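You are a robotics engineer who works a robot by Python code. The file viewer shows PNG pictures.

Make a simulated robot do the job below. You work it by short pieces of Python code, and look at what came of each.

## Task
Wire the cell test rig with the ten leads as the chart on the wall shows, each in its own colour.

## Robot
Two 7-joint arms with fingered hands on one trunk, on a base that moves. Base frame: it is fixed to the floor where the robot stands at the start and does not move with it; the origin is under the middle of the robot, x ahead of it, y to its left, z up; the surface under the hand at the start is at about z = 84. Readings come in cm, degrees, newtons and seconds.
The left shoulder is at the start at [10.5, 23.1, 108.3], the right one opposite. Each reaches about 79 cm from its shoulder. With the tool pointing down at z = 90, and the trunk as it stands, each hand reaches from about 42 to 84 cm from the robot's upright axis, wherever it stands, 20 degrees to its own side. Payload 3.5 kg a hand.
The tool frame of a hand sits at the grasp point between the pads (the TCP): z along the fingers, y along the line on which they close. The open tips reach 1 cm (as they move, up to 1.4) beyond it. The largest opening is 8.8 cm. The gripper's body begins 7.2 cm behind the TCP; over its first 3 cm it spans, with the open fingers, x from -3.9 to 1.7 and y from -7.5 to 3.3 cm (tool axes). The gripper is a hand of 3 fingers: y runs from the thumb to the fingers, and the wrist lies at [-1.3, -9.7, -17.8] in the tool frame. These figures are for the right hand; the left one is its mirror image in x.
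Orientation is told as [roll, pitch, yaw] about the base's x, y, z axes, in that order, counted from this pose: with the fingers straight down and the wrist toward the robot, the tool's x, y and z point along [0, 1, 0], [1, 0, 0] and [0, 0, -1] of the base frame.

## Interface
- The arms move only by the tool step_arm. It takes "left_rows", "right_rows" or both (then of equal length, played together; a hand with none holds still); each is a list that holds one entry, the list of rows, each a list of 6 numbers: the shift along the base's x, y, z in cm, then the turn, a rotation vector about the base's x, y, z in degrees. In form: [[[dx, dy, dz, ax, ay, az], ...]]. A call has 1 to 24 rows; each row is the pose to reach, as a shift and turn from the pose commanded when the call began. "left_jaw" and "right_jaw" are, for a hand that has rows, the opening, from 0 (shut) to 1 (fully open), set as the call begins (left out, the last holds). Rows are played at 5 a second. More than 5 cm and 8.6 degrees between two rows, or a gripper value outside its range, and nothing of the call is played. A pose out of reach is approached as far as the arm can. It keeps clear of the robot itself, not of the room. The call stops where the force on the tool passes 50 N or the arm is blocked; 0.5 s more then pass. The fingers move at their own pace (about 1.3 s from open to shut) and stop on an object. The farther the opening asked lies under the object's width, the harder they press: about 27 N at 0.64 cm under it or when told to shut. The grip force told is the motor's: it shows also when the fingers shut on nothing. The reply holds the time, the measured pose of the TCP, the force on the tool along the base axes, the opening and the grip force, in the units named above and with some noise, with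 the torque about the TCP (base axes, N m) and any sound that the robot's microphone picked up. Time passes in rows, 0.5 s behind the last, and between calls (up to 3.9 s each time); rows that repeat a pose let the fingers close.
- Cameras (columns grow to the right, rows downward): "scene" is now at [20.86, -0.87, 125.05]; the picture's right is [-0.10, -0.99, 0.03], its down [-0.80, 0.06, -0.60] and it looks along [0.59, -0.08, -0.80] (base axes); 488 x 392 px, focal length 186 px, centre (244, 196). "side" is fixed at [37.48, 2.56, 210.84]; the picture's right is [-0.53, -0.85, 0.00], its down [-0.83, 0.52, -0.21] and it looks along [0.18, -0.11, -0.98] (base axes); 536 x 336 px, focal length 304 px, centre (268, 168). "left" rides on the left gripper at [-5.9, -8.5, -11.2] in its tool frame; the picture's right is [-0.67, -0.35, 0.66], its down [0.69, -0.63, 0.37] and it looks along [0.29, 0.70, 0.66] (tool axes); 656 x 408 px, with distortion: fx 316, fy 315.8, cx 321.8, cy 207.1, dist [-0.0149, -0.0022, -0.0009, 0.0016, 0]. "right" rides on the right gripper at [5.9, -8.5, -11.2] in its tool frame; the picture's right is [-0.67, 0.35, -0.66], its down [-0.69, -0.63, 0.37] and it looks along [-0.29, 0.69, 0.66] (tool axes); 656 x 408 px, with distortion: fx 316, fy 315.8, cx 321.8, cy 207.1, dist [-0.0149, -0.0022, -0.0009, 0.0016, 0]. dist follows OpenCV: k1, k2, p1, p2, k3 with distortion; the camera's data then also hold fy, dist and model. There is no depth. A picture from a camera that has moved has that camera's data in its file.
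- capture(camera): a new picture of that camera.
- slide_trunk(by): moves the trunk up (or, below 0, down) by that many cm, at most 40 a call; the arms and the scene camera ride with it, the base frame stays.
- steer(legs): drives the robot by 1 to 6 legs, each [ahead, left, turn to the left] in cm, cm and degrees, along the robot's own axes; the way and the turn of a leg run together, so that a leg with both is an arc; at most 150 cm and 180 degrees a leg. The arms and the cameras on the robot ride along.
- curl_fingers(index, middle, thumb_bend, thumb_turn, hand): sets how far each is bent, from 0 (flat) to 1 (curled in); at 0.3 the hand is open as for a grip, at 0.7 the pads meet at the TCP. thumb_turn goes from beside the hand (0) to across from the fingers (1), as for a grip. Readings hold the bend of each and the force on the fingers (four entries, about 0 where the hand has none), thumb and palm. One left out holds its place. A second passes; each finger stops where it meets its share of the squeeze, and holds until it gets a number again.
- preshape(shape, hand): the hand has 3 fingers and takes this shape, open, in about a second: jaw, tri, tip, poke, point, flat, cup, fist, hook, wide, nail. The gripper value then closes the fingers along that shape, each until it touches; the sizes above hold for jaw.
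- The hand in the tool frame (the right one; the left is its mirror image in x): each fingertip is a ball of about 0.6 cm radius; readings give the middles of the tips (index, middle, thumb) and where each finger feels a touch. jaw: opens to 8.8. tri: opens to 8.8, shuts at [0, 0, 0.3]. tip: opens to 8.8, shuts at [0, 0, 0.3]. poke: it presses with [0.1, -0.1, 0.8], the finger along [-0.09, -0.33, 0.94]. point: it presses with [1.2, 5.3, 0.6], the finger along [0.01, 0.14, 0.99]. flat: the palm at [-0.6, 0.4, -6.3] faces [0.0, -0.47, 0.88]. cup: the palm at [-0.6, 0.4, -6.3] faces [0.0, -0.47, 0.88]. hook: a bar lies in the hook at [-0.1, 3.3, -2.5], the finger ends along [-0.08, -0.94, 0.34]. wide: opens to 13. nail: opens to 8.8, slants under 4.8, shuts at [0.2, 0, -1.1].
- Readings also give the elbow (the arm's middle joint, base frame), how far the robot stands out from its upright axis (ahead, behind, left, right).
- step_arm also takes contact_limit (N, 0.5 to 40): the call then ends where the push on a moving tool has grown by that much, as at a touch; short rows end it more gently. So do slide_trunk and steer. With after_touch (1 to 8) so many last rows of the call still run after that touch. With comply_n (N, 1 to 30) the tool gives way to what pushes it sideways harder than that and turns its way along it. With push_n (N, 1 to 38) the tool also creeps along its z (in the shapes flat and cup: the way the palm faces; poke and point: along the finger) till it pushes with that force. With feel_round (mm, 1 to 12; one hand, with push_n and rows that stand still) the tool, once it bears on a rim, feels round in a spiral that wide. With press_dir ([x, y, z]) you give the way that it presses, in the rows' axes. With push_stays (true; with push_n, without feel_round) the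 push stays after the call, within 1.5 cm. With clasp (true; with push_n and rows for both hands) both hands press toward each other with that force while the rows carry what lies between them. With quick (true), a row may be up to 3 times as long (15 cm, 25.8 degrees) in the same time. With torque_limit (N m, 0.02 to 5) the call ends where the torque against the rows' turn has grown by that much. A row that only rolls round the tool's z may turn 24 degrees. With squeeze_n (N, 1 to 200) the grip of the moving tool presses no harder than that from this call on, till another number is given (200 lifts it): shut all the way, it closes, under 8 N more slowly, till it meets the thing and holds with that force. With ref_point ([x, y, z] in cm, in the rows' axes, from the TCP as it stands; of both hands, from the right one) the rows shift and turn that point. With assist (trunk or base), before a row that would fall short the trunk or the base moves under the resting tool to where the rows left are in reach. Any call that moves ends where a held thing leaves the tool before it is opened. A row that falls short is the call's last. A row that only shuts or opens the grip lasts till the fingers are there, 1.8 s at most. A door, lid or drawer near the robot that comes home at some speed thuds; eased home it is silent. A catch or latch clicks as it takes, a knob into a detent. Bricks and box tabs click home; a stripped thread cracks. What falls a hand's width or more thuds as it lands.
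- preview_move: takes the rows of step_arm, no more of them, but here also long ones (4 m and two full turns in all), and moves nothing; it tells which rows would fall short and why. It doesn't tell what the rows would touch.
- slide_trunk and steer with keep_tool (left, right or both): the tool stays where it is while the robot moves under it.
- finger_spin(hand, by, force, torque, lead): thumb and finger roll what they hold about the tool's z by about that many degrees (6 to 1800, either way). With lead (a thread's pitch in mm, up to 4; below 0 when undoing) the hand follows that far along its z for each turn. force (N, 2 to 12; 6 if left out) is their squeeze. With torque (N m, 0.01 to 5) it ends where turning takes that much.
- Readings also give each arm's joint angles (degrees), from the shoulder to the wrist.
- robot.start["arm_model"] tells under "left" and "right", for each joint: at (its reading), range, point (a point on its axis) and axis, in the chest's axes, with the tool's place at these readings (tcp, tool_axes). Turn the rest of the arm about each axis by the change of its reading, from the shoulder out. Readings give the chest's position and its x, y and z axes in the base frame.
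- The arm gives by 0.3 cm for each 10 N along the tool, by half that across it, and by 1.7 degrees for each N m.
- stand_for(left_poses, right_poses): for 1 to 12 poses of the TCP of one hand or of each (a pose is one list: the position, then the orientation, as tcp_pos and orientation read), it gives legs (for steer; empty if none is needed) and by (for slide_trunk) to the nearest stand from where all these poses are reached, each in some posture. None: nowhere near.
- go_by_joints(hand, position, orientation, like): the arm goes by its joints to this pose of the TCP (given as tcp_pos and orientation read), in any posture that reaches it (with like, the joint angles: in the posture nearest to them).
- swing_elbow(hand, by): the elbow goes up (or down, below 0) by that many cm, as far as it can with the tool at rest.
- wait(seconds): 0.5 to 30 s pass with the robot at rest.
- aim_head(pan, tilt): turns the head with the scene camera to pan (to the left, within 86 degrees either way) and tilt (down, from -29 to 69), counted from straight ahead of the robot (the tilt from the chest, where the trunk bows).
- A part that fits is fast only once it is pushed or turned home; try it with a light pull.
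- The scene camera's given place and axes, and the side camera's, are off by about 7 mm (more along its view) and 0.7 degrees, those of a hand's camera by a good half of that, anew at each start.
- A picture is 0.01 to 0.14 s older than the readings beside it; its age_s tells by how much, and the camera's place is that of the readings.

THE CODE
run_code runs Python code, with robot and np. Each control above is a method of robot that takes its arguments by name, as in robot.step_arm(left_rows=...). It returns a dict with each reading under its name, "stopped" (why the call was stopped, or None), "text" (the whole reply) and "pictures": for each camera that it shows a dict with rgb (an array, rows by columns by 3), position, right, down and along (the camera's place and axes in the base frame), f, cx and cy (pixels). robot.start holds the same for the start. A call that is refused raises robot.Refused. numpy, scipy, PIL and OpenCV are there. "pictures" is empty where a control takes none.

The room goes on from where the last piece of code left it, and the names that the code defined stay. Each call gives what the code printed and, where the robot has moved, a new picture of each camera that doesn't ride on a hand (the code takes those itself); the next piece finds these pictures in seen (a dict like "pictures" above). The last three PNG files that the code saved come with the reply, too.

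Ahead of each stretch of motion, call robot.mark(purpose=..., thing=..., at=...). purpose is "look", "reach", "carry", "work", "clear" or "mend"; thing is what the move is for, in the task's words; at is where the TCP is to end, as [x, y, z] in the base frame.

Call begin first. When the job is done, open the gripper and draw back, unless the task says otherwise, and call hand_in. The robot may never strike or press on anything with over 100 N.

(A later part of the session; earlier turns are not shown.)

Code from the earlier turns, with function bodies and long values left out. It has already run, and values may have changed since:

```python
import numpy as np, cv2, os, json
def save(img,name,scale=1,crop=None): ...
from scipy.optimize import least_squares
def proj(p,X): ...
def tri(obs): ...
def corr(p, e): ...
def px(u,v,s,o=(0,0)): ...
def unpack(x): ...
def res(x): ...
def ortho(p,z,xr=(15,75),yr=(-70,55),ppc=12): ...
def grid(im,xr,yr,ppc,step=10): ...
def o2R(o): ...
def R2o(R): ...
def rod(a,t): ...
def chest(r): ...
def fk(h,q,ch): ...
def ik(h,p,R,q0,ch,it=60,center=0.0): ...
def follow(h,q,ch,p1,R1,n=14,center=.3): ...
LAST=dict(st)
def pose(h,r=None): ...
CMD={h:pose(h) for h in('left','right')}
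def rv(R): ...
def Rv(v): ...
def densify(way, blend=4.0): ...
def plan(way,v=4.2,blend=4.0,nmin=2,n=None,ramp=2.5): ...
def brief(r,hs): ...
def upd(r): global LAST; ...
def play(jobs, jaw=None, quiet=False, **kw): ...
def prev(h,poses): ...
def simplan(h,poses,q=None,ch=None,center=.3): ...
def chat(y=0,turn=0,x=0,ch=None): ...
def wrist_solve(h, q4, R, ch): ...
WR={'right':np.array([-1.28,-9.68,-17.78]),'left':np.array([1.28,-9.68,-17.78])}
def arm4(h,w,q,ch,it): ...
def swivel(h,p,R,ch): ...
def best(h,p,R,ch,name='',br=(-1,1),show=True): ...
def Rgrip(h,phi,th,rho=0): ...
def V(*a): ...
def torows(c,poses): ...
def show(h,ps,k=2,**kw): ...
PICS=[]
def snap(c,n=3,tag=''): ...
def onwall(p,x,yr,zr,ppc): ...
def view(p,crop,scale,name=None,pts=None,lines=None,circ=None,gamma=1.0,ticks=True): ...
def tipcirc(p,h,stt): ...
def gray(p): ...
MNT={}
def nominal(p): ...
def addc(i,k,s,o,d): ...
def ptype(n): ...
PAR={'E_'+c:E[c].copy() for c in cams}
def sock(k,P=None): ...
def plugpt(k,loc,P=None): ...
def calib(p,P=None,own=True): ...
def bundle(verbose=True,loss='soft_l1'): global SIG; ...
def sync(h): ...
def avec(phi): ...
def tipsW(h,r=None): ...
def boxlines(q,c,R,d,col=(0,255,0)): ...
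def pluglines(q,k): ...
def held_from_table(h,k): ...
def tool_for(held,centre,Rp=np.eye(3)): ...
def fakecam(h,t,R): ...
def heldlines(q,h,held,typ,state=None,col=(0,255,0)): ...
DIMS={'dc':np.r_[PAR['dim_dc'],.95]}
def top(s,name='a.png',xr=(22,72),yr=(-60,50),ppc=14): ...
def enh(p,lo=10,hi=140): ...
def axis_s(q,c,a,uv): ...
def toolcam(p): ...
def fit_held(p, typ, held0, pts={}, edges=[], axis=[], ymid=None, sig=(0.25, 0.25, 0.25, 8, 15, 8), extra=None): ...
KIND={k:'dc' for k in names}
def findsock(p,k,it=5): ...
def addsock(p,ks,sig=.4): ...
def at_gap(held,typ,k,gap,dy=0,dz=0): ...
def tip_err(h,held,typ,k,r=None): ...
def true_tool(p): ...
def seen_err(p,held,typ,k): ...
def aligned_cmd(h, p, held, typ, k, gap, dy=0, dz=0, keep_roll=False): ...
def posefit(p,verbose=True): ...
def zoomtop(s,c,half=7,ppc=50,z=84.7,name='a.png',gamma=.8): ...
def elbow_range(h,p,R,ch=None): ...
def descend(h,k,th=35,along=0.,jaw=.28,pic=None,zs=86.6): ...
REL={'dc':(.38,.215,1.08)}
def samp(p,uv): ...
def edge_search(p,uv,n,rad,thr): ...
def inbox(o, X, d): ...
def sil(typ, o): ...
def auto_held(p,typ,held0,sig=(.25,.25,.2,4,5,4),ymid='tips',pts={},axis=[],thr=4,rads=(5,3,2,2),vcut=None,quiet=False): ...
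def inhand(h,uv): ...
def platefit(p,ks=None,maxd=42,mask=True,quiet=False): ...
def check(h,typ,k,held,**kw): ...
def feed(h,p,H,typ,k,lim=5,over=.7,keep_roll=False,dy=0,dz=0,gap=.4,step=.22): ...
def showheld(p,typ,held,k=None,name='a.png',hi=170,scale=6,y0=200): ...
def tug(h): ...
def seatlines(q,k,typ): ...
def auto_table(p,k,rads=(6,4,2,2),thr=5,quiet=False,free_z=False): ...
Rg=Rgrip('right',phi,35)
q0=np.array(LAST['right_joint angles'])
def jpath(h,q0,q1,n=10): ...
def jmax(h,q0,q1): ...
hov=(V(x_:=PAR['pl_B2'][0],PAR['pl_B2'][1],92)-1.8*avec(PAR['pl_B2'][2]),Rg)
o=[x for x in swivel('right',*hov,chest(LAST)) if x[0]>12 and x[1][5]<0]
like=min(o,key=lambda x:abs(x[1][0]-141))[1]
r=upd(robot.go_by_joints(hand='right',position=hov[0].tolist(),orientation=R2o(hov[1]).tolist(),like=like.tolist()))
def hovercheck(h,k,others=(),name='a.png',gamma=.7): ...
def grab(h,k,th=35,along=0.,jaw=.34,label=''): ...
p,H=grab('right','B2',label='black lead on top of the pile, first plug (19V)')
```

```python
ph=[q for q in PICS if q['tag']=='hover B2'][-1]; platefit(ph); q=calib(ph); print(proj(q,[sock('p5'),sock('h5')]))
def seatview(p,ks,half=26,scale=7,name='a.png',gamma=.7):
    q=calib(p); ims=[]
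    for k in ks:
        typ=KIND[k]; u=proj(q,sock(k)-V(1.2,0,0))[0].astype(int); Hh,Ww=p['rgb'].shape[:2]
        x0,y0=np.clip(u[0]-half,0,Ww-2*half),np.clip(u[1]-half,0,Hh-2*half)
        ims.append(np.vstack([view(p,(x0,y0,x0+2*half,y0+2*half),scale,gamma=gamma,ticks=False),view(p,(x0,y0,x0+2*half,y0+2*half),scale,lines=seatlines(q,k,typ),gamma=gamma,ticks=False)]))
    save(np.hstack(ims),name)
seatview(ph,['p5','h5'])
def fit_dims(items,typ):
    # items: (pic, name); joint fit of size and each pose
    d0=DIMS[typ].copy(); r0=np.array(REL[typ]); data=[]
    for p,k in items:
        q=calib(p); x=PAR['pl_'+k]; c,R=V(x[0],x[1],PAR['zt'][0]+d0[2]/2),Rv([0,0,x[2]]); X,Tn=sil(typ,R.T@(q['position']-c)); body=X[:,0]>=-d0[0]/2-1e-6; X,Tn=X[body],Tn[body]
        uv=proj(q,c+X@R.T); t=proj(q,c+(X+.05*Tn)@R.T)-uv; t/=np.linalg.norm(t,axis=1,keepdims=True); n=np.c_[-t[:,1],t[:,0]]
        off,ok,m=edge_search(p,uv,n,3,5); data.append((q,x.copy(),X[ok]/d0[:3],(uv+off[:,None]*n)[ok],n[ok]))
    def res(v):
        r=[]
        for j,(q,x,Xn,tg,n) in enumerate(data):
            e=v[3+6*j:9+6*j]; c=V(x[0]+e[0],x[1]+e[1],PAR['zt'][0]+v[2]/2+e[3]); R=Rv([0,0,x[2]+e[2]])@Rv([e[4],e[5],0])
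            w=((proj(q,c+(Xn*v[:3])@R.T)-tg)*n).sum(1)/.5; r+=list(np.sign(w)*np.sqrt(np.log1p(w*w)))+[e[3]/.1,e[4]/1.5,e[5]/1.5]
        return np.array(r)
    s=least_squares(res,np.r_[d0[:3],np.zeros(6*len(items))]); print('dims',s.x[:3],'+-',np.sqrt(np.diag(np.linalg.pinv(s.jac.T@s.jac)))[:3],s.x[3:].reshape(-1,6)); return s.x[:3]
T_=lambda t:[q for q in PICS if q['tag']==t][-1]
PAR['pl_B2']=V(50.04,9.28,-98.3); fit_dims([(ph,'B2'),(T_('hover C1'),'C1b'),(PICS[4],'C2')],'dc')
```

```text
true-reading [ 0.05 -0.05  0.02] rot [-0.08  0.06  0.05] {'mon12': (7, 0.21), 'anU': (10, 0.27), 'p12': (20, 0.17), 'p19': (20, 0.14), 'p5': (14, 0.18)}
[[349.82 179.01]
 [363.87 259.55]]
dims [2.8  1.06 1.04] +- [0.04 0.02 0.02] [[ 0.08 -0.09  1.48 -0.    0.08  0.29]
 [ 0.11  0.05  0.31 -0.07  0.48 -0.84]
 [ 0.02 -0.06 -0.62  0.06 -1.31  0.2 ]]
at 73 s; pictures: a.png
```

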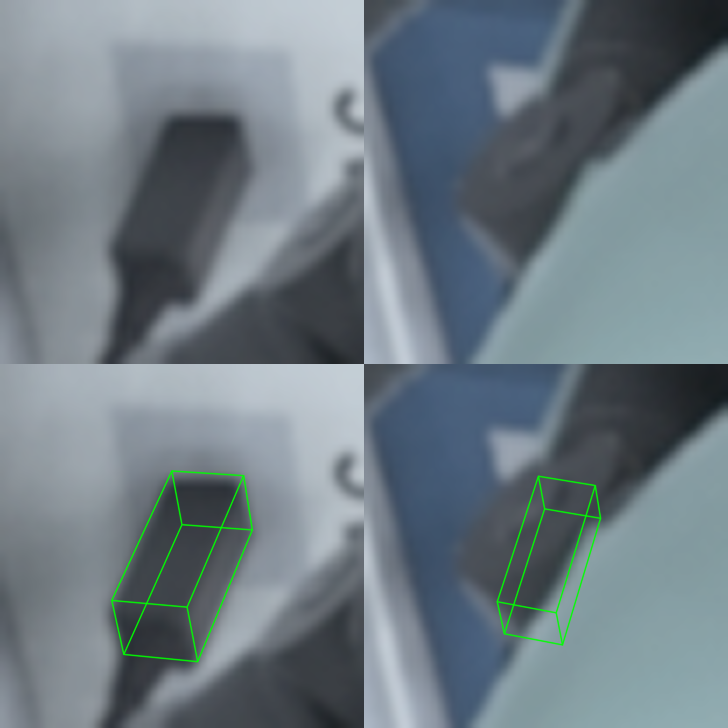

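```python
DIMS['dc']=V(2.8,1.05,1.05,.82); PAR['dim_dc']=DIMS['dc'][:3].copy()
H=auto_held(p,'dc',H,sig=(.3,.25,.2,2,2,3))
pre=at_gap(H,'dc','c19',1.2,dz=-.1); c=CMD['right']
way=[c,(c[0]+V(0,2,9),Rgrip('right',-90,35)),(V(51,20,100),Rgrip('right',-35,35)),(V(56,26,94),pre[1]),(pre[0]+V(-1.5,0,.8),pre[1]),pre]
ps=plan(way,blend=7,v=3.8); ps+=[ps[-1]]; r=prev('right',ps)
robot.mark(purpose='carry',thing='black lead to computer 19V',at=pre[0].round(1).tolist())
r=play({'right':ps})
p,H1=check('right','dc','c19',H,rads=(7,5,3,2,2),sig=(.2,.25,.15,4,10,3))
s=snap('scene',4); top(s,'b.png',xr=(24,70),yr=(-32,48),ppc=12)
```

```text
held change [ 0.08  0.02 -0.02  0.26  0.72  0.07] +- [0.08 0.05 0.04 1.71 1.41 1.88] tip sd [0.09 0.06] n 34 med res 0.28
every row is in reach
right fingertips at the last pose, as now bent (base frame): [[62.9, 27.6, 87.9], [60.9, 26.7, 92.0], [62.9, 25.7, 88.1]]
right tcp [62.62, 26.93, 88.42] [-36.7, 0.9, 90.3] F [-0.9, 0.5, -1.2] M [0.01, -0.01, 0.01] w 0.53 g 12.4 ff [10.5, 0.0, 0.1, 0.0, 10.6, 0.0]
   q [115.3, 26.4, -102.2, 76.9, 82.1, -26.2, -1.6] elbow [40.23, -6.43, 113.81] tips [[0.15, 0.62, 0.32], [-0.79, -0.27, -5.03], [-0.29, -1.25, 0.24]]
   stopped: None | clock: 77.7 | right joints allow a turn about the tool's z of: [0.0, 0.0]
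true-reading [ 0.06 -0.08  0.04] rot [-0.06 -0.01  0.04] {'spk': (8, 0.04), 'cA': (14, 0.14), 'c19': (9, 0.25), 'cL': (5, 0.78)}
held change [ 0.15 -0.02  0.08  0.11 -1.66  0.74] +- [0.11 0.05 0.05 3.93 2.33 2.72] tip sd [0.12 0.12] n 13 med res 0.65
tip error, turn (array([-1.24,  0.1 ,  0.18]), array([-0.04, -1.46,  0.29])) reading-cmd [-0.24  0.19  0.1 ]
at 78 s; pictures: scene, side, a.png, b.png
```

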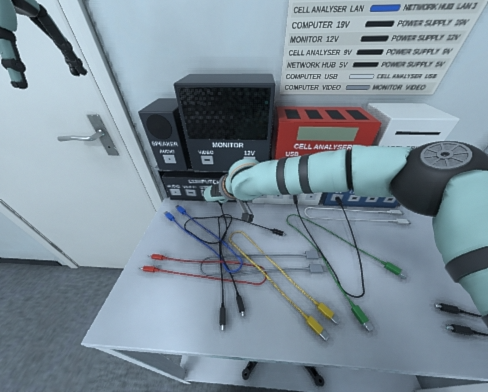

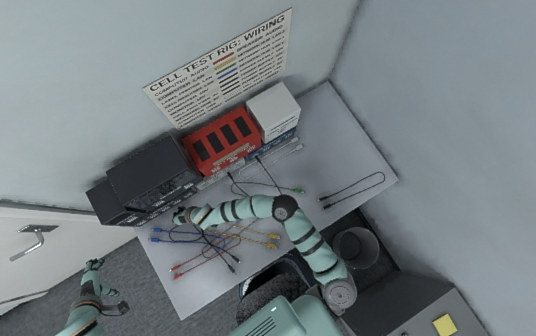

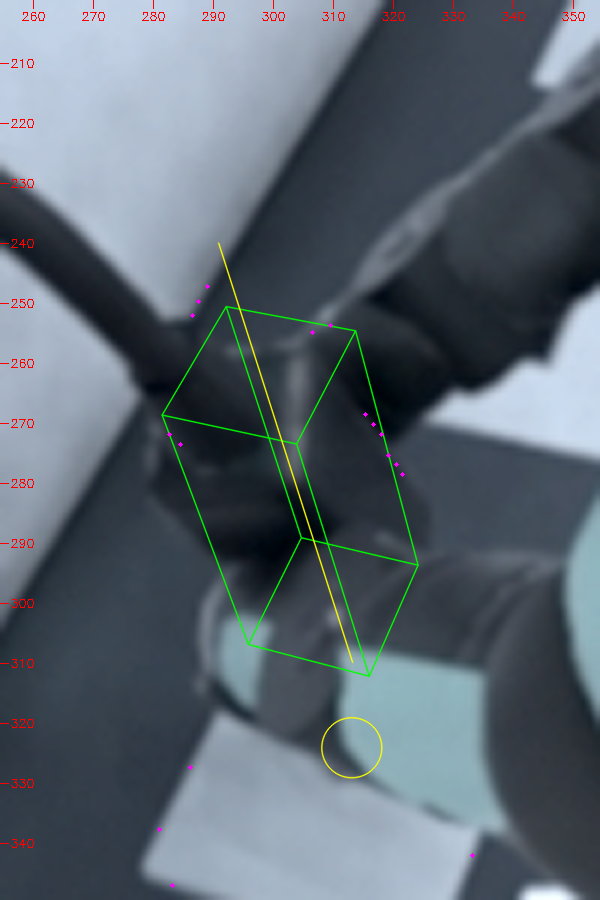

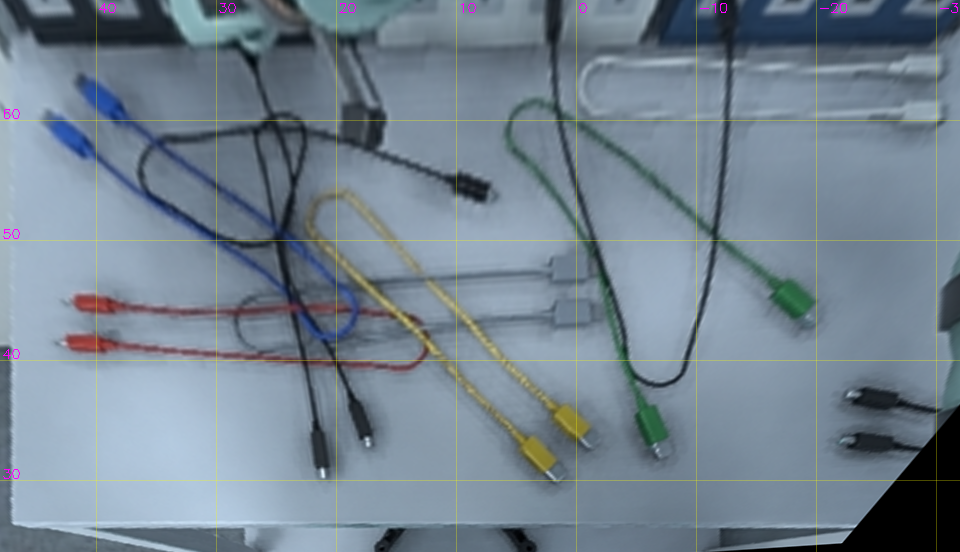

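```python
p=snap('right',14,'pre c19'); platefit(p,quiet=True)
view(p,(0,0,520,408),2,'a.png',gamma=.75)
view(enh(p,15,130),(258,225,345,325),9,'b.png')
```

```text
at 78 s; pictures: a.png, b.png
```

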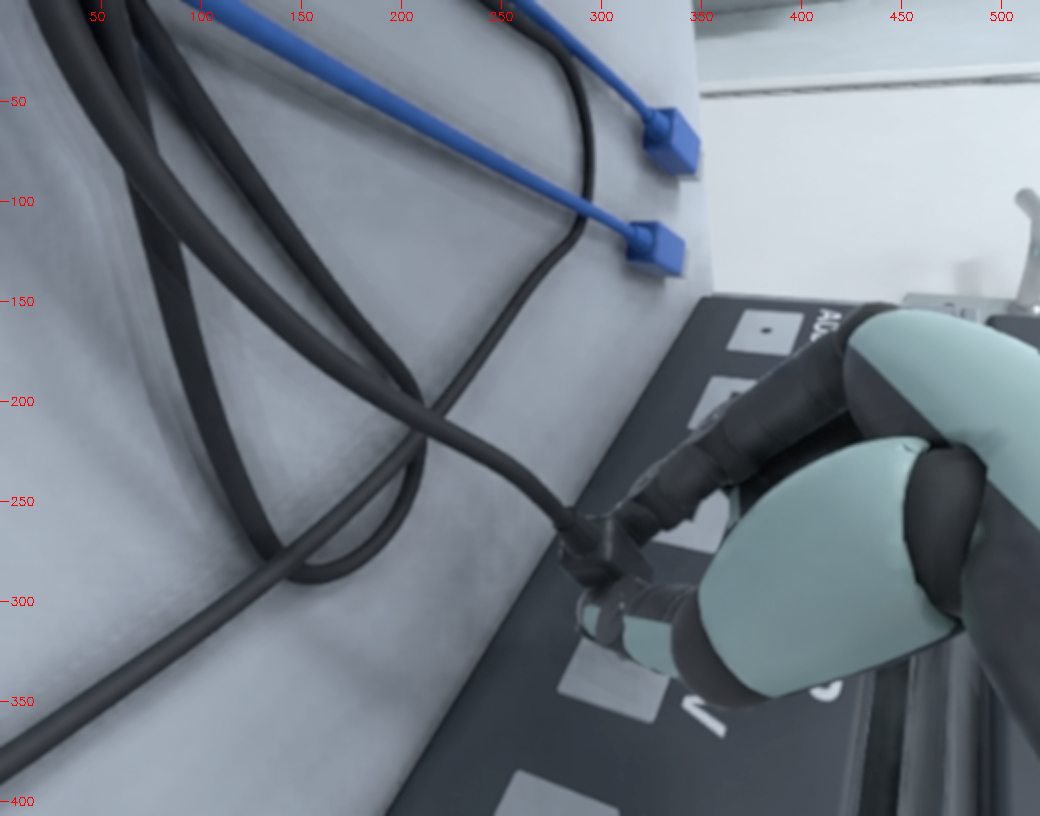

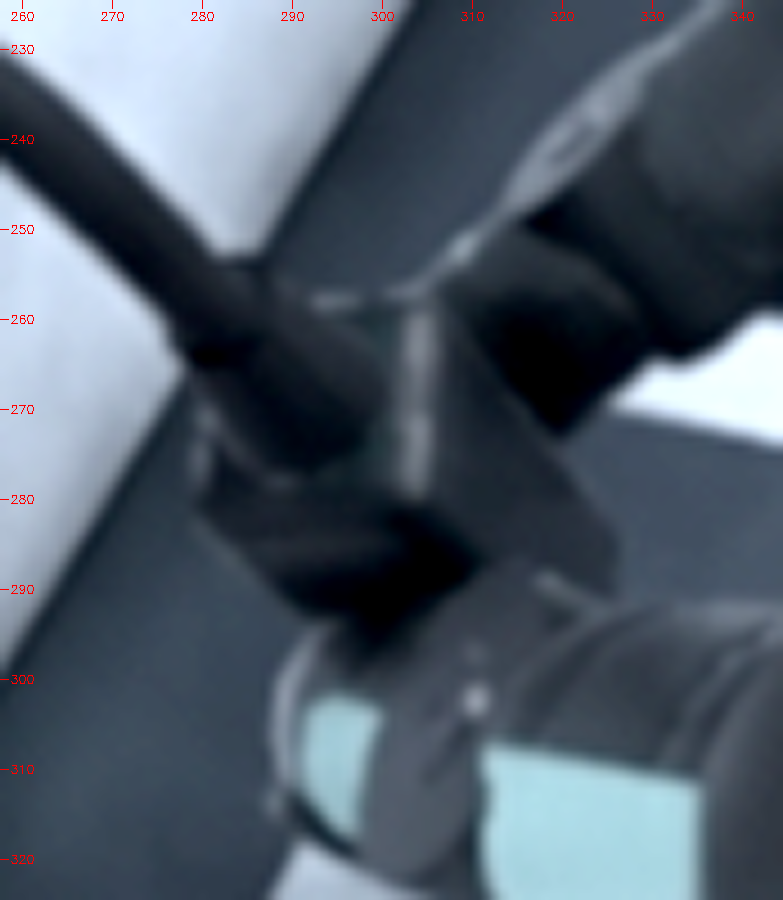

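```python
tp=np.array(LAST['right_fingertips'])
H2=fit_held(p,'dc',H,pts={'bru':(278.5,281.5),'brt':(304.8,281.5),'blt':(306,256.8),'flt':(326.7,284.5)},edges=[('0ru',(290,292)),('0lt',(320,274)),('b0u',(278.8,270)),('bl0',(294,258))],axis=[(-2.48,(281.4,258.8))],ymid=(tp[0]+tp[2])/2,sig=(.5,.4,.4,25,25,25))
print(seen_err(p,H2,'dc','c19'),(tp[[0,2]]-H2[0])@H2[1]); p['edgepts']=[]; showheld(p,'dc',H2,'c19',hi=130,scale=5)
```

```text
change (a,l,u,roll,pitch down,yaw) [ -0.12  -0.21   0.23 -12.1   -6.87  16.96] +- [0.1  0.07 0.05 1.47 0.91 0.67] tip sd [0.07 0.06] res [-0.1  0.8 -2.9 -0.1 -0.2  0.4 -0.2 -2.2  0.8  0.8  3.5 -0.5 -0.2 -1.3  1.2 -0.2 -0.5  0.6 -0.5 -0.3  0.7]
(array([-1.61,  0.55,  0.45]), array([-12.23,  -6.61,  16.55])) [[ 0.57  1.04 -0.08]
 [ 0.35 -0.87 -0.14]]
at 78 s; pictures: a.png
```

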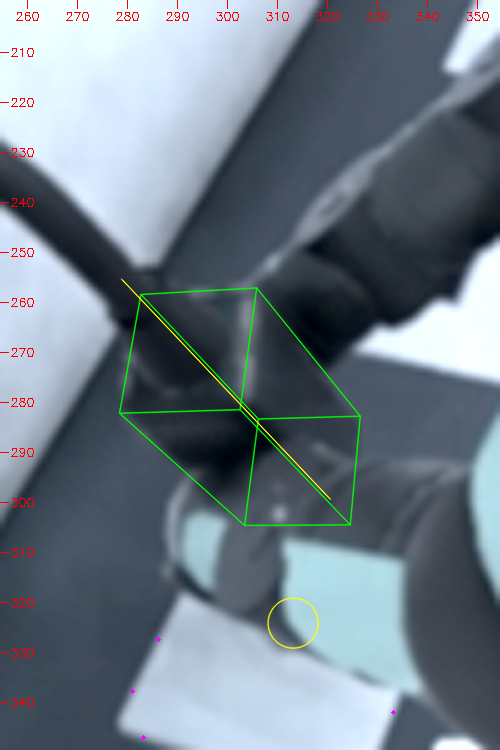

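```python
H2=auto_held(p,'dc',H2,sig=(.15,.15,.15,4,3,2),thr=2.0,rads=(2.5,2,2),pts={'flt':V(326.7,284.5)},axis=[(-2.48,V(281.4,258.8))],vcut=293); print(seen_err(p,H2,'dc','c19'))
def aligned_cmd(h,p,held,typ,k,gap,dy=0,dz=0,keep_roll=False):
    t,R=true_tool(p); d=DIMS[typ]; Rp=np.eye(3)
    if keep_roll:
        Rn=R@held[1]; a=Rn[:,0]; w=np.cross(a,[1,0,0]); n=np.linalg.norm(w); Rp=(Rv(w/n*np.degrees(np.arcsin(n))) if n>1e-6 else np.eye(3))@Rn
    t2,R2=tool_for(held,sock(k)+V(-(d[0]/2+d[3]+gap),dy,dz),Rp)
    return CMD[h][0]+(t2-t),R2@R.T@CMD[h][1]
a=aligned_cmd('right',p,H2,'dc','c19',.55,keep_roll=True); ps=plan([CMD['right'],a],v=2.6,ramp=1.5); ps+=[ps[-1]]
r=play({'right':ps})
p=snap('right',14,'near c19'); platefit(p)
H3=auto_held(p,'dc',H2,sig=(.15,.15,.15,4,4,4),thr=2.0,rads=(4,3,2,2),vcut=292); print(seen_err(p,H3,'dc','c19'))
im1=showheld(p,'dc',H3,'c19',hi=130,scale=6,name=None); im2=view(enh(p,15,130),(255,200,355,350),6); save(np.hstack([im1,im2]),'a.png')
```

```text
held change [ 0.18  0.04 -0.06  1.65  0.1  -0.44] +- [0.09 0.04 0.04 2.97 0.92 0.74] tip sd [0.05 0.05] n 36 med res 0.42
(array([-1.44,  0.61,  0.4 ]), array([-10.58,  -6.31,  16.19]))
right tcp [63.56, 26.98, 87.92] [-32.0, 1.6, 73.8] F [-0.3, -0.6, 0.2] M [0.0, -0.02, 0.02] w 0.66 g 11.9 ff [11.9, 0.0, 0.0, 0.1, 12.1, 0.0]
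   q [117.3, 21.2, -103.3, 71.6, 81.8, -37.7, 20.6] elbow [39.54, -3.61, 114.17] tips [[0.15, 0.62, 0.32], [-0.79, -0.27, -5.03], [-0.13, -1.24, 0.21]]
   stopped: None | clock: 79.2 | right joints allow a turn about the tool's z of: [0.0, 0.0]
true-reading [ 0.07 -0.24  0.16] rot [-0.09  0.02 -0.06] {'spk': (20, 0.38), 'cA': (20, 0.37), 'cV': (20, 0.42), 'c19': (4, 0.87), 'cL': (8, 0.23)}
held change [ 0.01  0.09 -0.12 -0.34  0.18 -6.02] +- [0.09 0.04 0.04 3.48 1.3  1.72] tip sd [0.08 0.06] n 33 med res 0.53
(array([-0.52, -0.26, -0.25]), array([-11.1 ,  -0.47,  -5.92]))
at 79 s; pictures: scene, side, a.png
```

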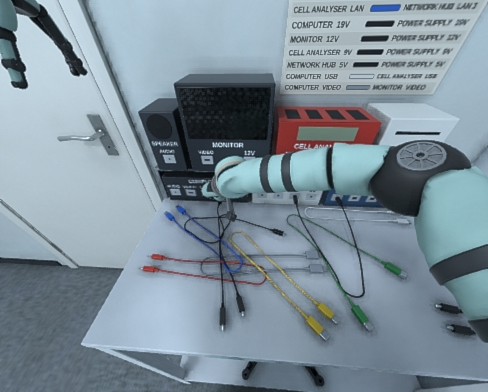

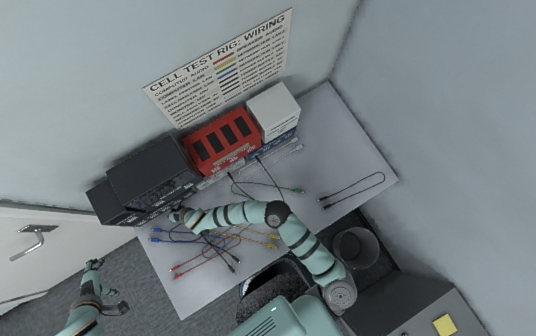

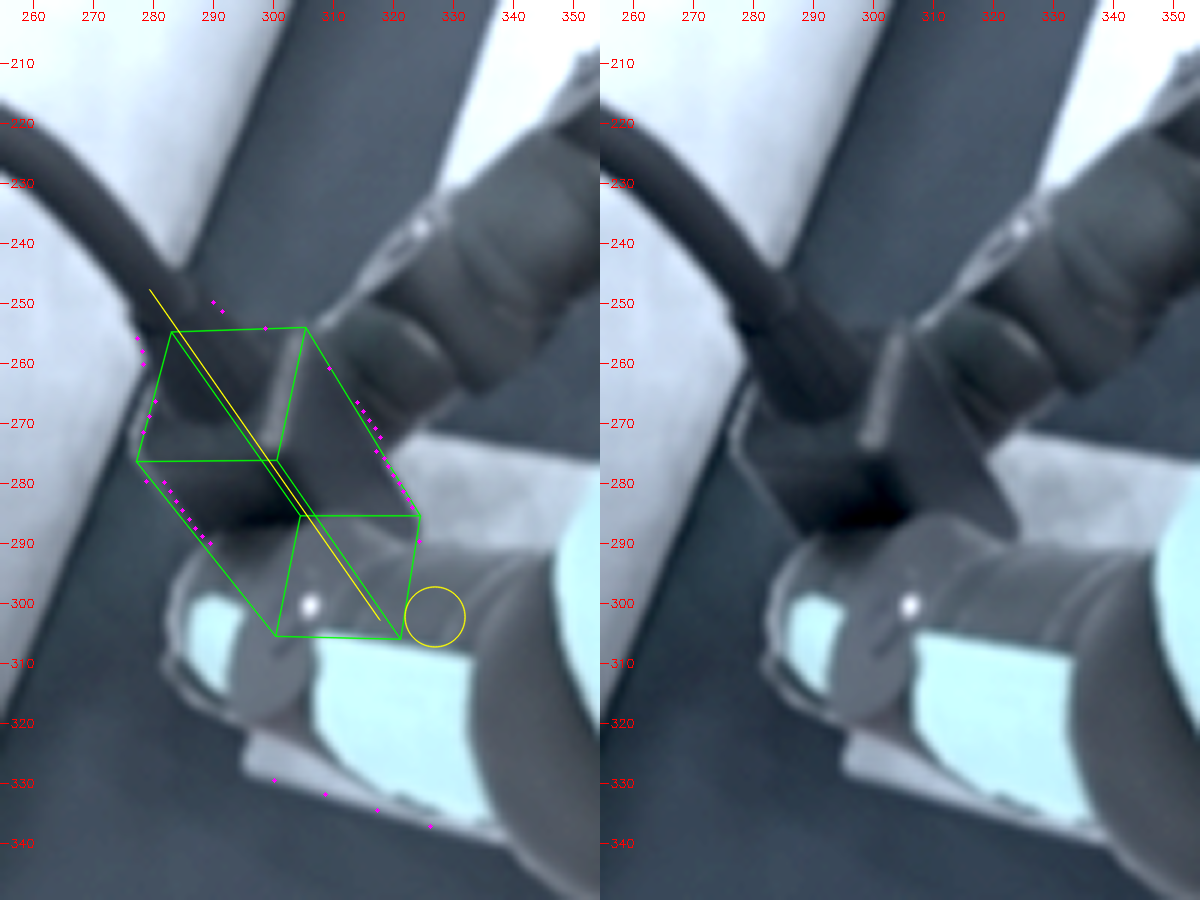

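```python
robot.mark(purpose='work',thing='black lead into computer 19V',at=[64.9,26.8,88.2])
r=feed('right',p,H3,'dc','c19',keep_roll=True,gap=.35,over=.75); print(r.get('right_touch'))
p=snap('right',14,'in c19'); platefit(p)
H4=auto_held(p,'dc',H3,sig=(.25,.15,.15,5,5,5),thr=2.0,rads=(5,3,2,2),vcut=290); print(seen_err(p,H4,'dc','c19'))
im1=showheld(p,'dc',H4,'c19',hi=130,scale=5,name=None); im2=view(enh(p,15,130),(255,200,355,350),5); save(np.hstack([im1,im2]),'a.png')
```

```text
right tcp [64.28, 26.91, 88.33] [-30.7, 1.7, 79.8] F [-1.9, 1.2, -0.3] M [0.01, -0.02, 0.05] w 0.5 g 25.4 ff [25.5, 0.1, 0.0, 0.1, 24.5, 0.0]
   q [114.5, 21.8, -99.5, 67.5, 92.1, -35.7, 1.7] elbow [40.13, -4.53, 113.05] tips [[0.05, 0.68, 0.26], [-0.75, -0.14, -4.95], [0.07, -1.12, 0.2]]
   stopped: stopped in row 9 (right hand): the force on the tool changed by as much as was asked; the commanded pose now lies on the row's line, as far along as the tool got | clock: 81.6 | right joints allow a turn about the tool's z of: [0.0, -40.0] | stopped in row 9 (right hand): the force on the tool changed by as much as was asked; the commanded pose now lies on the row's line, as far along as the tool got
[[0.08, 0.42, 0.34], None, [0.15, -0.88, 0.17]]
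true-reading [ 0.13 -0.01  0.01] rot [-0.15  0.   -0.02] {'spk': (20, 0.4), 'cA': (20, 0.38), 'cV': (18, 0.38), 'cU': (1, 0.22), 'c19': (5, 0.77), 'cL': (8, 0.23), 'p19': (1, 1.24)}
held change [-0.16  0.13  0.01 -0.28  0.51 -4.11] +- [0.12 0.04 0.04 3.63 2.35 3.28] tip sd [0.14 0.09] n 38 med res 0.29
(array([ 0.13,  0.09, -0.04]), array([-11.21,   0.38,  -4.08]))
at 82 s; pictures: scene, side, a.png
```

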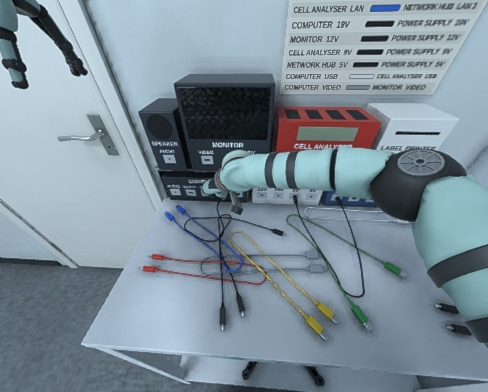

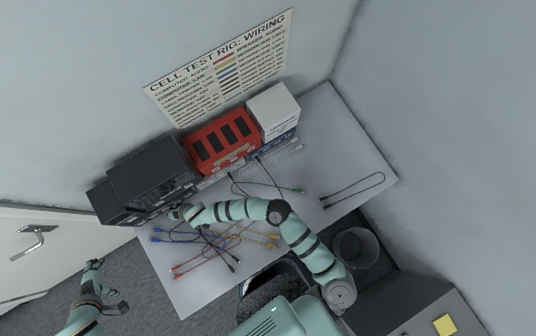

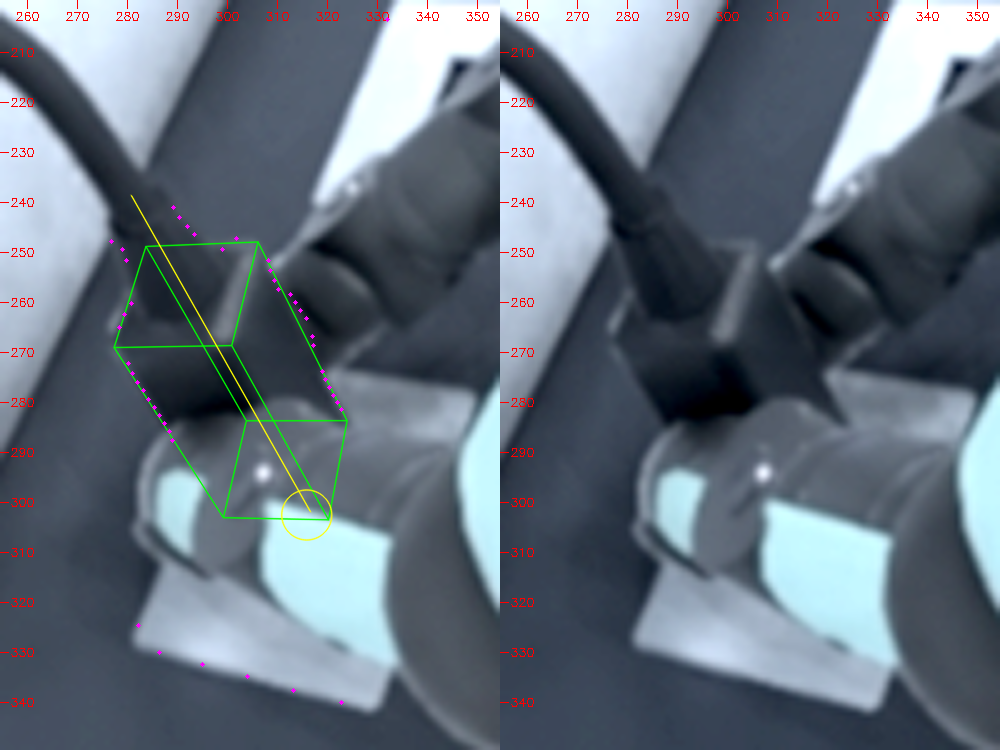

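```python
def about_tip(h,p,H,typ,rot,shift=(0,0,0)):
    t,R=true_tool(p); Rp=R@H[1]; tip=t+R@H[0]+Rp[:,0]*(DIMS[typ][0]/2+DIMS[typ][3]); c=CMD[h]; dR=Rv(rot)
    return tip+dR@(t-tip)+(c[0]-t)+V(*shift),dR@c[1]
def heard(r): return [l for l in r['text'].split('\n') if 'heard' in l]
def press(h,tg=None,n=8,f=20):
    c=CMD[h]; ps=[c]*n if tg is None else plan([c,tg],n=2,ramp=1)+[tg]*(n-2)
    x0=LAST[h+'_tcp_pos'][0]; r=play({h:ps},push_n=f,press_dir=[1,0,0]); print('went',round(LAST[h+'_tcp_pos'][0]-x0,2)); return r
r=press('right',about_tip('right',p,H4,'dc',[0,0,5]))
p=snap('right',10,'pushed c19'); platefit(p)
H5=auto_held(p,'dc',H4,sig=(.3,.15,.15,5,5,5),thr=2.0,rads=(6,4,2,2),vcut=288); print(seen_err(p,H5,'dc','c19'))
showheld(p,'dc',H5,'c19',hi=130,scale=4)
```

```text
right tcp [65.03, 27.1, 88.49] [-30.7, 1.8, 84.9] F [-16.1, 2.2, 1.2] M [-0.01, 0.09, 0.05] w 0.53 g 26.9 ff [26.9, 0.0, 0.0, 0.0, 26.8, 0.0]
   q [110.8, 21.8, -94.2, 63.0, 100.5, -36.9, -15.2] elbow [40.46, -4.86, 111.08] tips [[0.05, 0.68, 0.26], [-0.7, -0.19, -5.07], [0.64, -1.04, 0.21]]
   stopped: None | clock: 83.6 | right joints allow a turn about the tool's z of: [0.0, -30.0]
went 0.75
true-reading [-0.02 -0.18  0.02] rot [-0.07 -0.06 -0.04] {'spk': (20, 0.36), 'cA': (20, 0.35), 'cV': (18, 0.42), 'cU': (3, 0.18), 'c19': (6, 0.66), 'cL': (8, 0.33)}
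held change [-0.33  0.1  -0.08  0.05  2.65 -5.13] +- [0.13 0.05 0.04 3.37 2.4  3.72] tip sd [0.14 0.09] n 32 med res 0.49
(array([ 0.42,  0.14, -0.03]), array([-11.3 ,   2.08,  -4.29]))
at 84 s; pictures: scene, side, a.png
```

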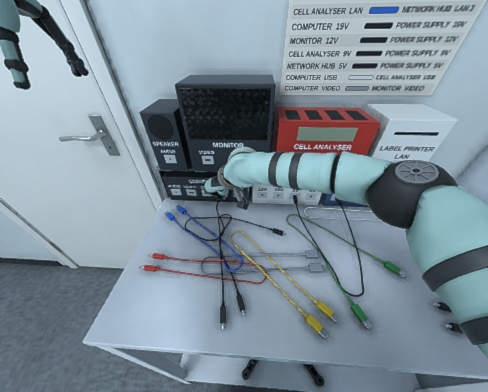

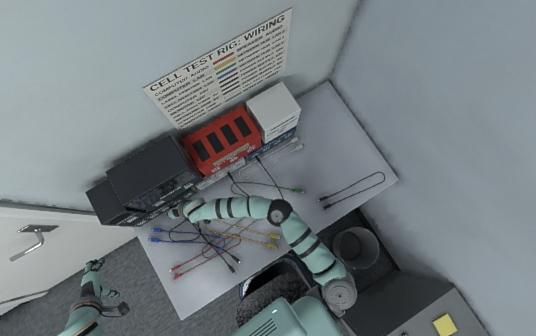

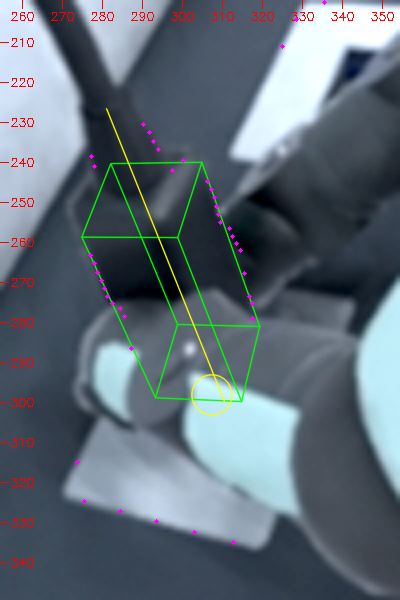

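```python
view(enh(p,15,130),(255,212,345,340),8,'a.png')
```

```text
at 84 s; pictures: a.png
```

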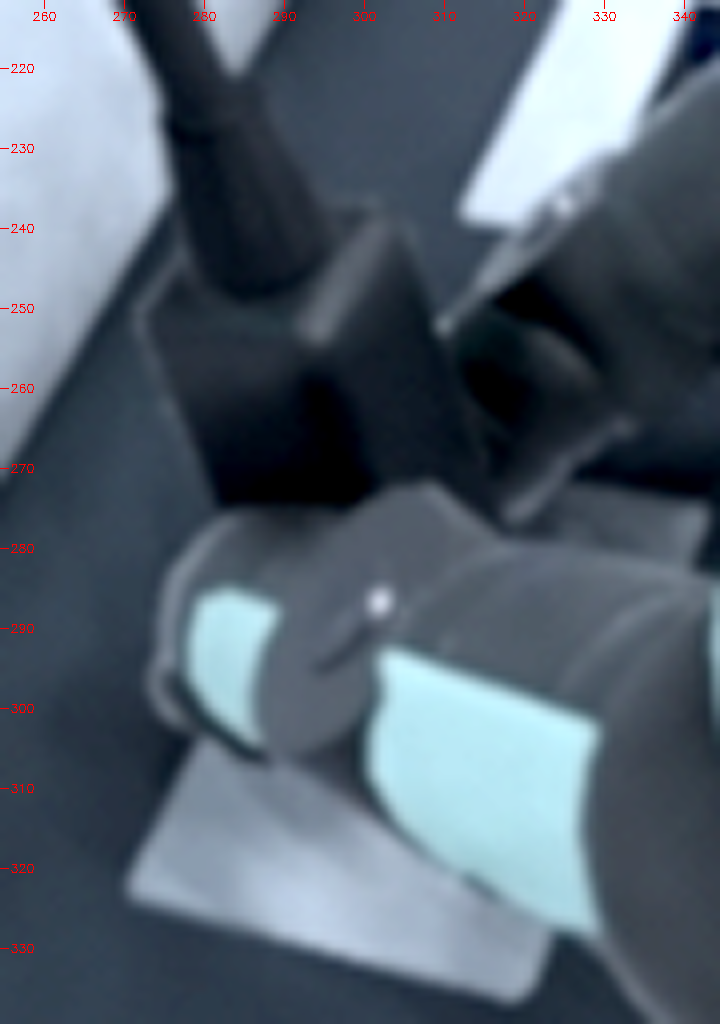

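```python
tp=np.array(LAST['right_fingertips'])
H5=fit_held(p,'dc',H5,pts={'bru':(271,251),'brt':(295.3,255),'blt':(303.2,237)},edges=[('0ru',(281.7,274)),('0ru',(276.5,263)),('0lt',(309,252)),('0lt',(314.5,267)),('b0u',(276.5,243)),('bl0',(297,237))],axis=[(-2.48,(280.8,223.8))],ymid=(tp[0]+tp[2])/2,sig=(1,.4,.4,25,25,25))
print(seen_err(p,H5,'dc','c19'),(tp[[0,2]]-H5[0])@H5[1])
q=calib(p); k='c19'; print(proj(q,[sock(k)+np.r_[0,np.array(l)*PAR['plate']/2] for l in((1,1),(1,-1),(-1,-1),(-1,1))]))
pp=T_('in c19'); tp=np.array(pp['state']['right_fingertips'])
Hx=fit_held(pp,'dc',H4,pts={'bru':(276,266),'brt':(299.5,268.5),'blt':(305.5,247.5)},edges=[('0ru',(286.5,284)),('0lt',(314,266)),('0lt',(323,283))],axis=[(-2.48,(281.5,240.8))],ymid=(tp[0]+tp[2])/2,sig=(1,.4,.4,25,25,25)); print(seen_err(pp,Hx,'dc','c19'))
```

```text
change (a,l,u,roll,pitch down,yaw) [-0.18  0.06 -0.06  8.59 -0.77 -2.55] +- [0.07 0.06 0.04 1.81 1.13 1.47] tip sd [0.08 0.06] res [ 0.8  1.  -1.6 -0.8  1.1 -0.4  1.   0.1 -0.3  0.6  1.4 -1.8 -0.4  0.9 -0.  -0.2  0.1 -0.2  0.3 -0.  -0.1]
(array([ 0.23,  0.11, -0.06]), array([-2.79,  0.73, -6.89])) [[ 0.83  0.86  0.23]
 [ 0.35 -0.87 -0.07]]
[[343.02 274.88]
 [297.65 267.18]
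 [270.04 322.76]
 [319.62 336.32]]
change (a,l,u,roll,pitch down,yaw) [-0.07  0.02 -0.05  3.65  0.93  0.33] +- [0.14 0.06 0.05 1.72 1.72 2.24] tip sd [0.1  0.07] res [-0.5  1.2 -0.9 -0.5  0.1 -0.3  0.3 -1.1  0.4  0.6 -0.  -0.4 -0.1  0.1 -0.1  0.1  0.   0. ]
(array([ 0.06,  0.11, -0.13]), array([-7.53,  1.21, -3.84]))
at 84 s; pictures: none, as the robot has not moved
```

```python
r=press('right',about_tip('right',p,H5,'dc',[0,0,8],(0,0,.03)),n=8,f=22)
p=snap('right',10,'pushed c19 b'); platefit(p)
view(enh(p,15,130),(255,200,345,335),6,'a.png')
```

```text
right tcp [65.59, 26.88, 88.44] [-30.7, 1.9, 92.9] F [-21.3, 1.7, 0.8] M [-0.02, 0.11, 0.12] w 0.53 g 27.1 ff [33.7, 0.1, 0.0, 0.0, 26.2, 0.0]
   q [105.9, 21.7, -86.0, 58.4, 109.8, -41.4, -35.3] elbow [40.58, -5.03, 109.05] tips [[0.05, 0.68, 0.26], [-0.7, -0.19, -5.07], [0.69, -1.09, 0.24]]
   stopped: None | clock: 85.4 | right joints allow a turn about the tool's z of: [10.0, -30.0] | heard: snap
went 0.56
true-reading [-0.01 -0.13  0.13] rot [-0.02  0.07 -0.06] {'spk': (20, 0.34), 'cA': (20, 0.35), 'cV': (13, 0.32), 'cU': (1, 0.19), 'c19': (2, 0.46), 'cL': (10, 0.11)}
at 85 s; pictures: scene, side, a.png
```

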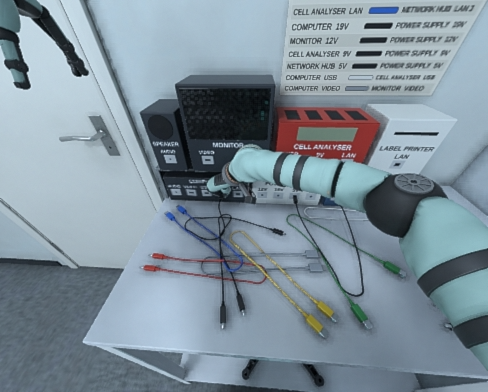

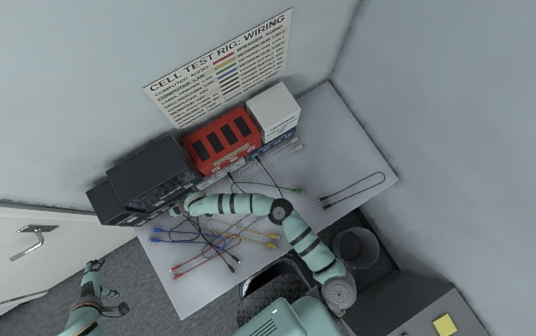

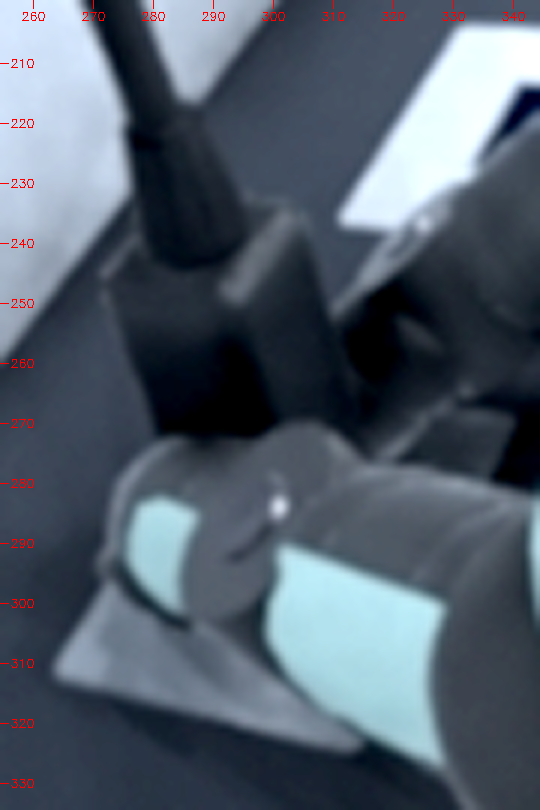

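```python
r=tug('right')
def skel(p,h,stt,crop,scale):
    q=calib(p); t,R,pts,axs=fk(h,stt[h+'_joint angles'],chest(stt)); tt,RR=pose(h,stt); w=tt+RR@WR[h]; L=[]
    def ring(c,a,rad,col):
        u=np.cross(a,[.3,.5,.8]); u/=np.linalg.norm(u); v=np.cross(a,u); P=proj(q,[c+rad*(np.cos(x)*u+np.sin(x)*v) for x in np.linspace(0,2*np.pi,25)]); return [(P[j],P[j+1],col) for j in range(24)]
    uv=proj(q,[w-4*axs[5],w+4*axs[5]]); L+=[(uv[0],uv[1],(255,255,0))]+ring(w,axs[5],3.5,(0,255,0))+ring(tt+RR@V(-1.3 if h=='right' else 1.3,-4.9,-11.4),RR@V(0,.6,.8),3.3,(255,0,0))
    return view(p,crop,scale,lines=L,pts=proj(q,[w,w+4*axs[5]]),ticks=False)
save(np.hstack([skel(PICS[2],'right',PICS[2]['state'],(295,95,355,165),8),skel(PICS[1],'right',PICS[1]['state'],(335,55,415,148),6)[:560].repeat(1,0)[np.r_[0:558,557,557]]]),'a.png')
```

```text
pull [5.7, 3.6, -0.5] moved -0.41 []
at 87 s; pictures: scene, side, a.png
```

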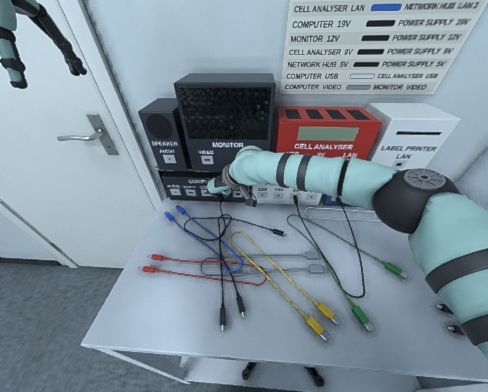

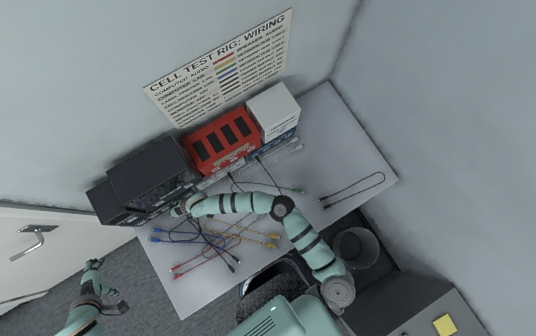

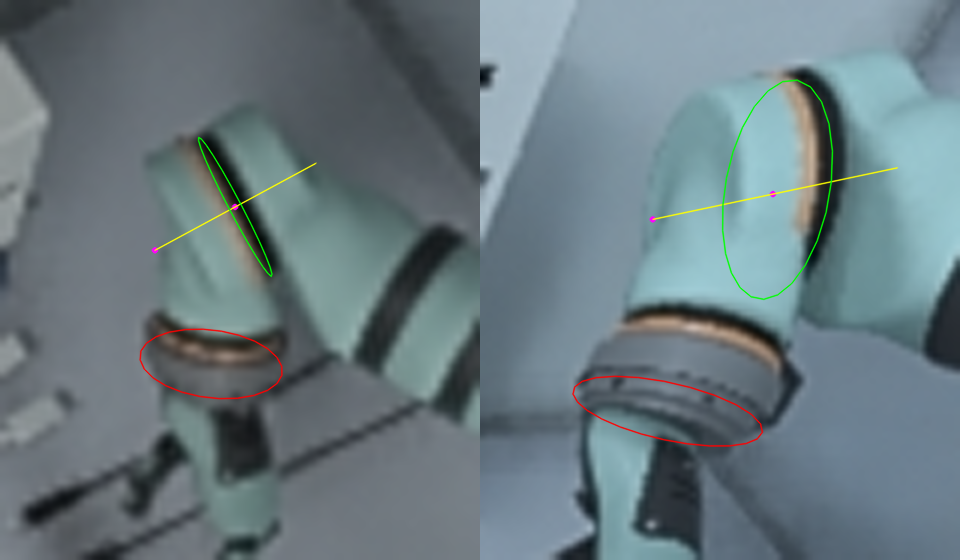

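```python
s=snap('scene',6)
def from_scene(s,k,guess,name=None):
    PAR['pl_'+k]=V(*guess); auto_table(s,k,rads=(2.5,2,1.5),thr=4); return PAR['pl_'+k]
from_scene(s,'B1',(54.4,8.8,-108))
x,y,phi=PAR['pl_B1']; Rg=Rgrip('right',phi,17,-4); hov=(V(x,y,91.5)-1.0*avec(phi),Rg); c=CMD['right']
way=[c,(c[0]+V(-2.6,0,3.4),c[1]),(V(56,20,96),Rgrip('right',-35,25)),hov]
ps=[c,c]+plan(way,blend=6,v=4.0); show('right',ps,k=4); r=prev('right',ps)
```

```text
B1 [  54.2     8.79 -110.68] change [-0.2  -0.01 -2.68] n 69 med 0.19
[65.2 26.7 88.4] [100.  22. -75.  62.  98. -48. -29.] 0.0 el [ 41.  -6. 106.] wr [ 58.  17. 105.]
[61.3 25.4 92.6] [ 95.  26. -62.  79.  83. -66.  -3.] 0.0 el [ 41.  -9. 105.] wr [ 53.  17. 109.]
[56.5 20.4 95.7] [100.  34. -66.  99.  80. -88.  49.] 0.0 el [ 41. -12. 109.] wr [ 46.  16. 112.]
[55.5 16.4 94.4] [ 109.   36.  -79.  103.   85. -101.   90.] 0.0 el [ 40. -12. 113.] wr [ 44.  16. 111.]
[54.9 12.5 92.7] [ 119.   35.  -94.  100.   99. -109.  123.] 0.0 el [ 40. -10. 118.] wr [ 44.  17. 109.]
[54.6  9.7 91.5] [ 126.   32. -105.   97.  112. -108.  139.] 0.0 el [ 39.  -8. 120.] wr [ 46.  17. 108.]
21 rows; max step 2.83 7.23 7.23
every row is in reach
right fingertips at the last pose, as now bent (base frame): [[55.1, 9.3, 91.1], [54.1, 10.5, 96.4], [53.5, 10.2, 91.1]]
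at 87 s; pictures: scene, side
```

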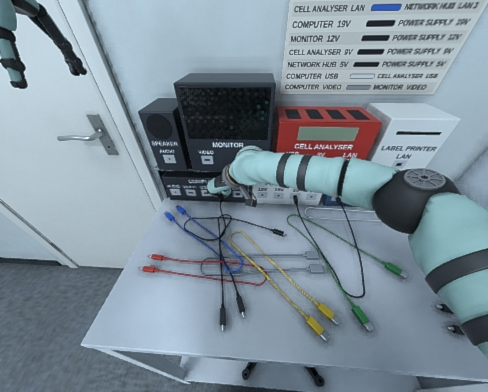

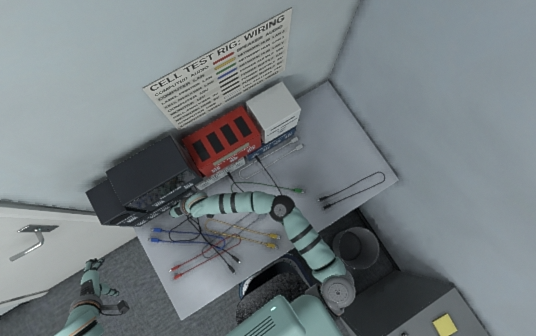

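```python
robot.mark(purpose='reach',thing='black 19V lead, second plug',at=hov[0].round(1).tolist())
r=play({'right':ps},jaw={'right':.4},quiet=True)
r=upd(robot.preshape(shape='jaw',hand='right')); brief(r,['right'])
p=hovercheck('right','B1'); platefit(p); 
s=snap('scene',4); top(s,'b.png',xr=(24,70),yr=(-32,48),ppc=12)
```

```text
right tcp [54.31, 9.54, 91.5] [-16.9, -3.9, -20.7] F [0.2, 0.4, 0.3] M [-0.01, 0.0, 0.01] w 8.1 g 0.1 ff [0.1, 0.0, 0.1, 0.0, 0.1, 0.0]
   q [140.7, 26.6, -122.3, 97.6, 115.8, -87.1, 132.5] elbow [35.22, -3.72, 125.39] tips [[0.47, 4.87, 0.21], [-0.84, 4.45, 0.34], [0.07, -4.94, 0.32]]
   stopped: None | clock: 94.2
B1 [  54.14    8.86 -111.27] change [-0.06  0.07 -0.59] n 66 med 0.13
true-reading [ 0.07 -0.09 -0.02] rot [-0.08  0.02  0.02] {'anU': (20, 0.4), 'an9': (10, 0.22), 'cU': (1, 1.07), 'p12': (20, 0.14), 'p19': (20, 0.09), 'p5': (17, 0.21)}
at 94 s; pictures: scene, side, a.png, b.png
```

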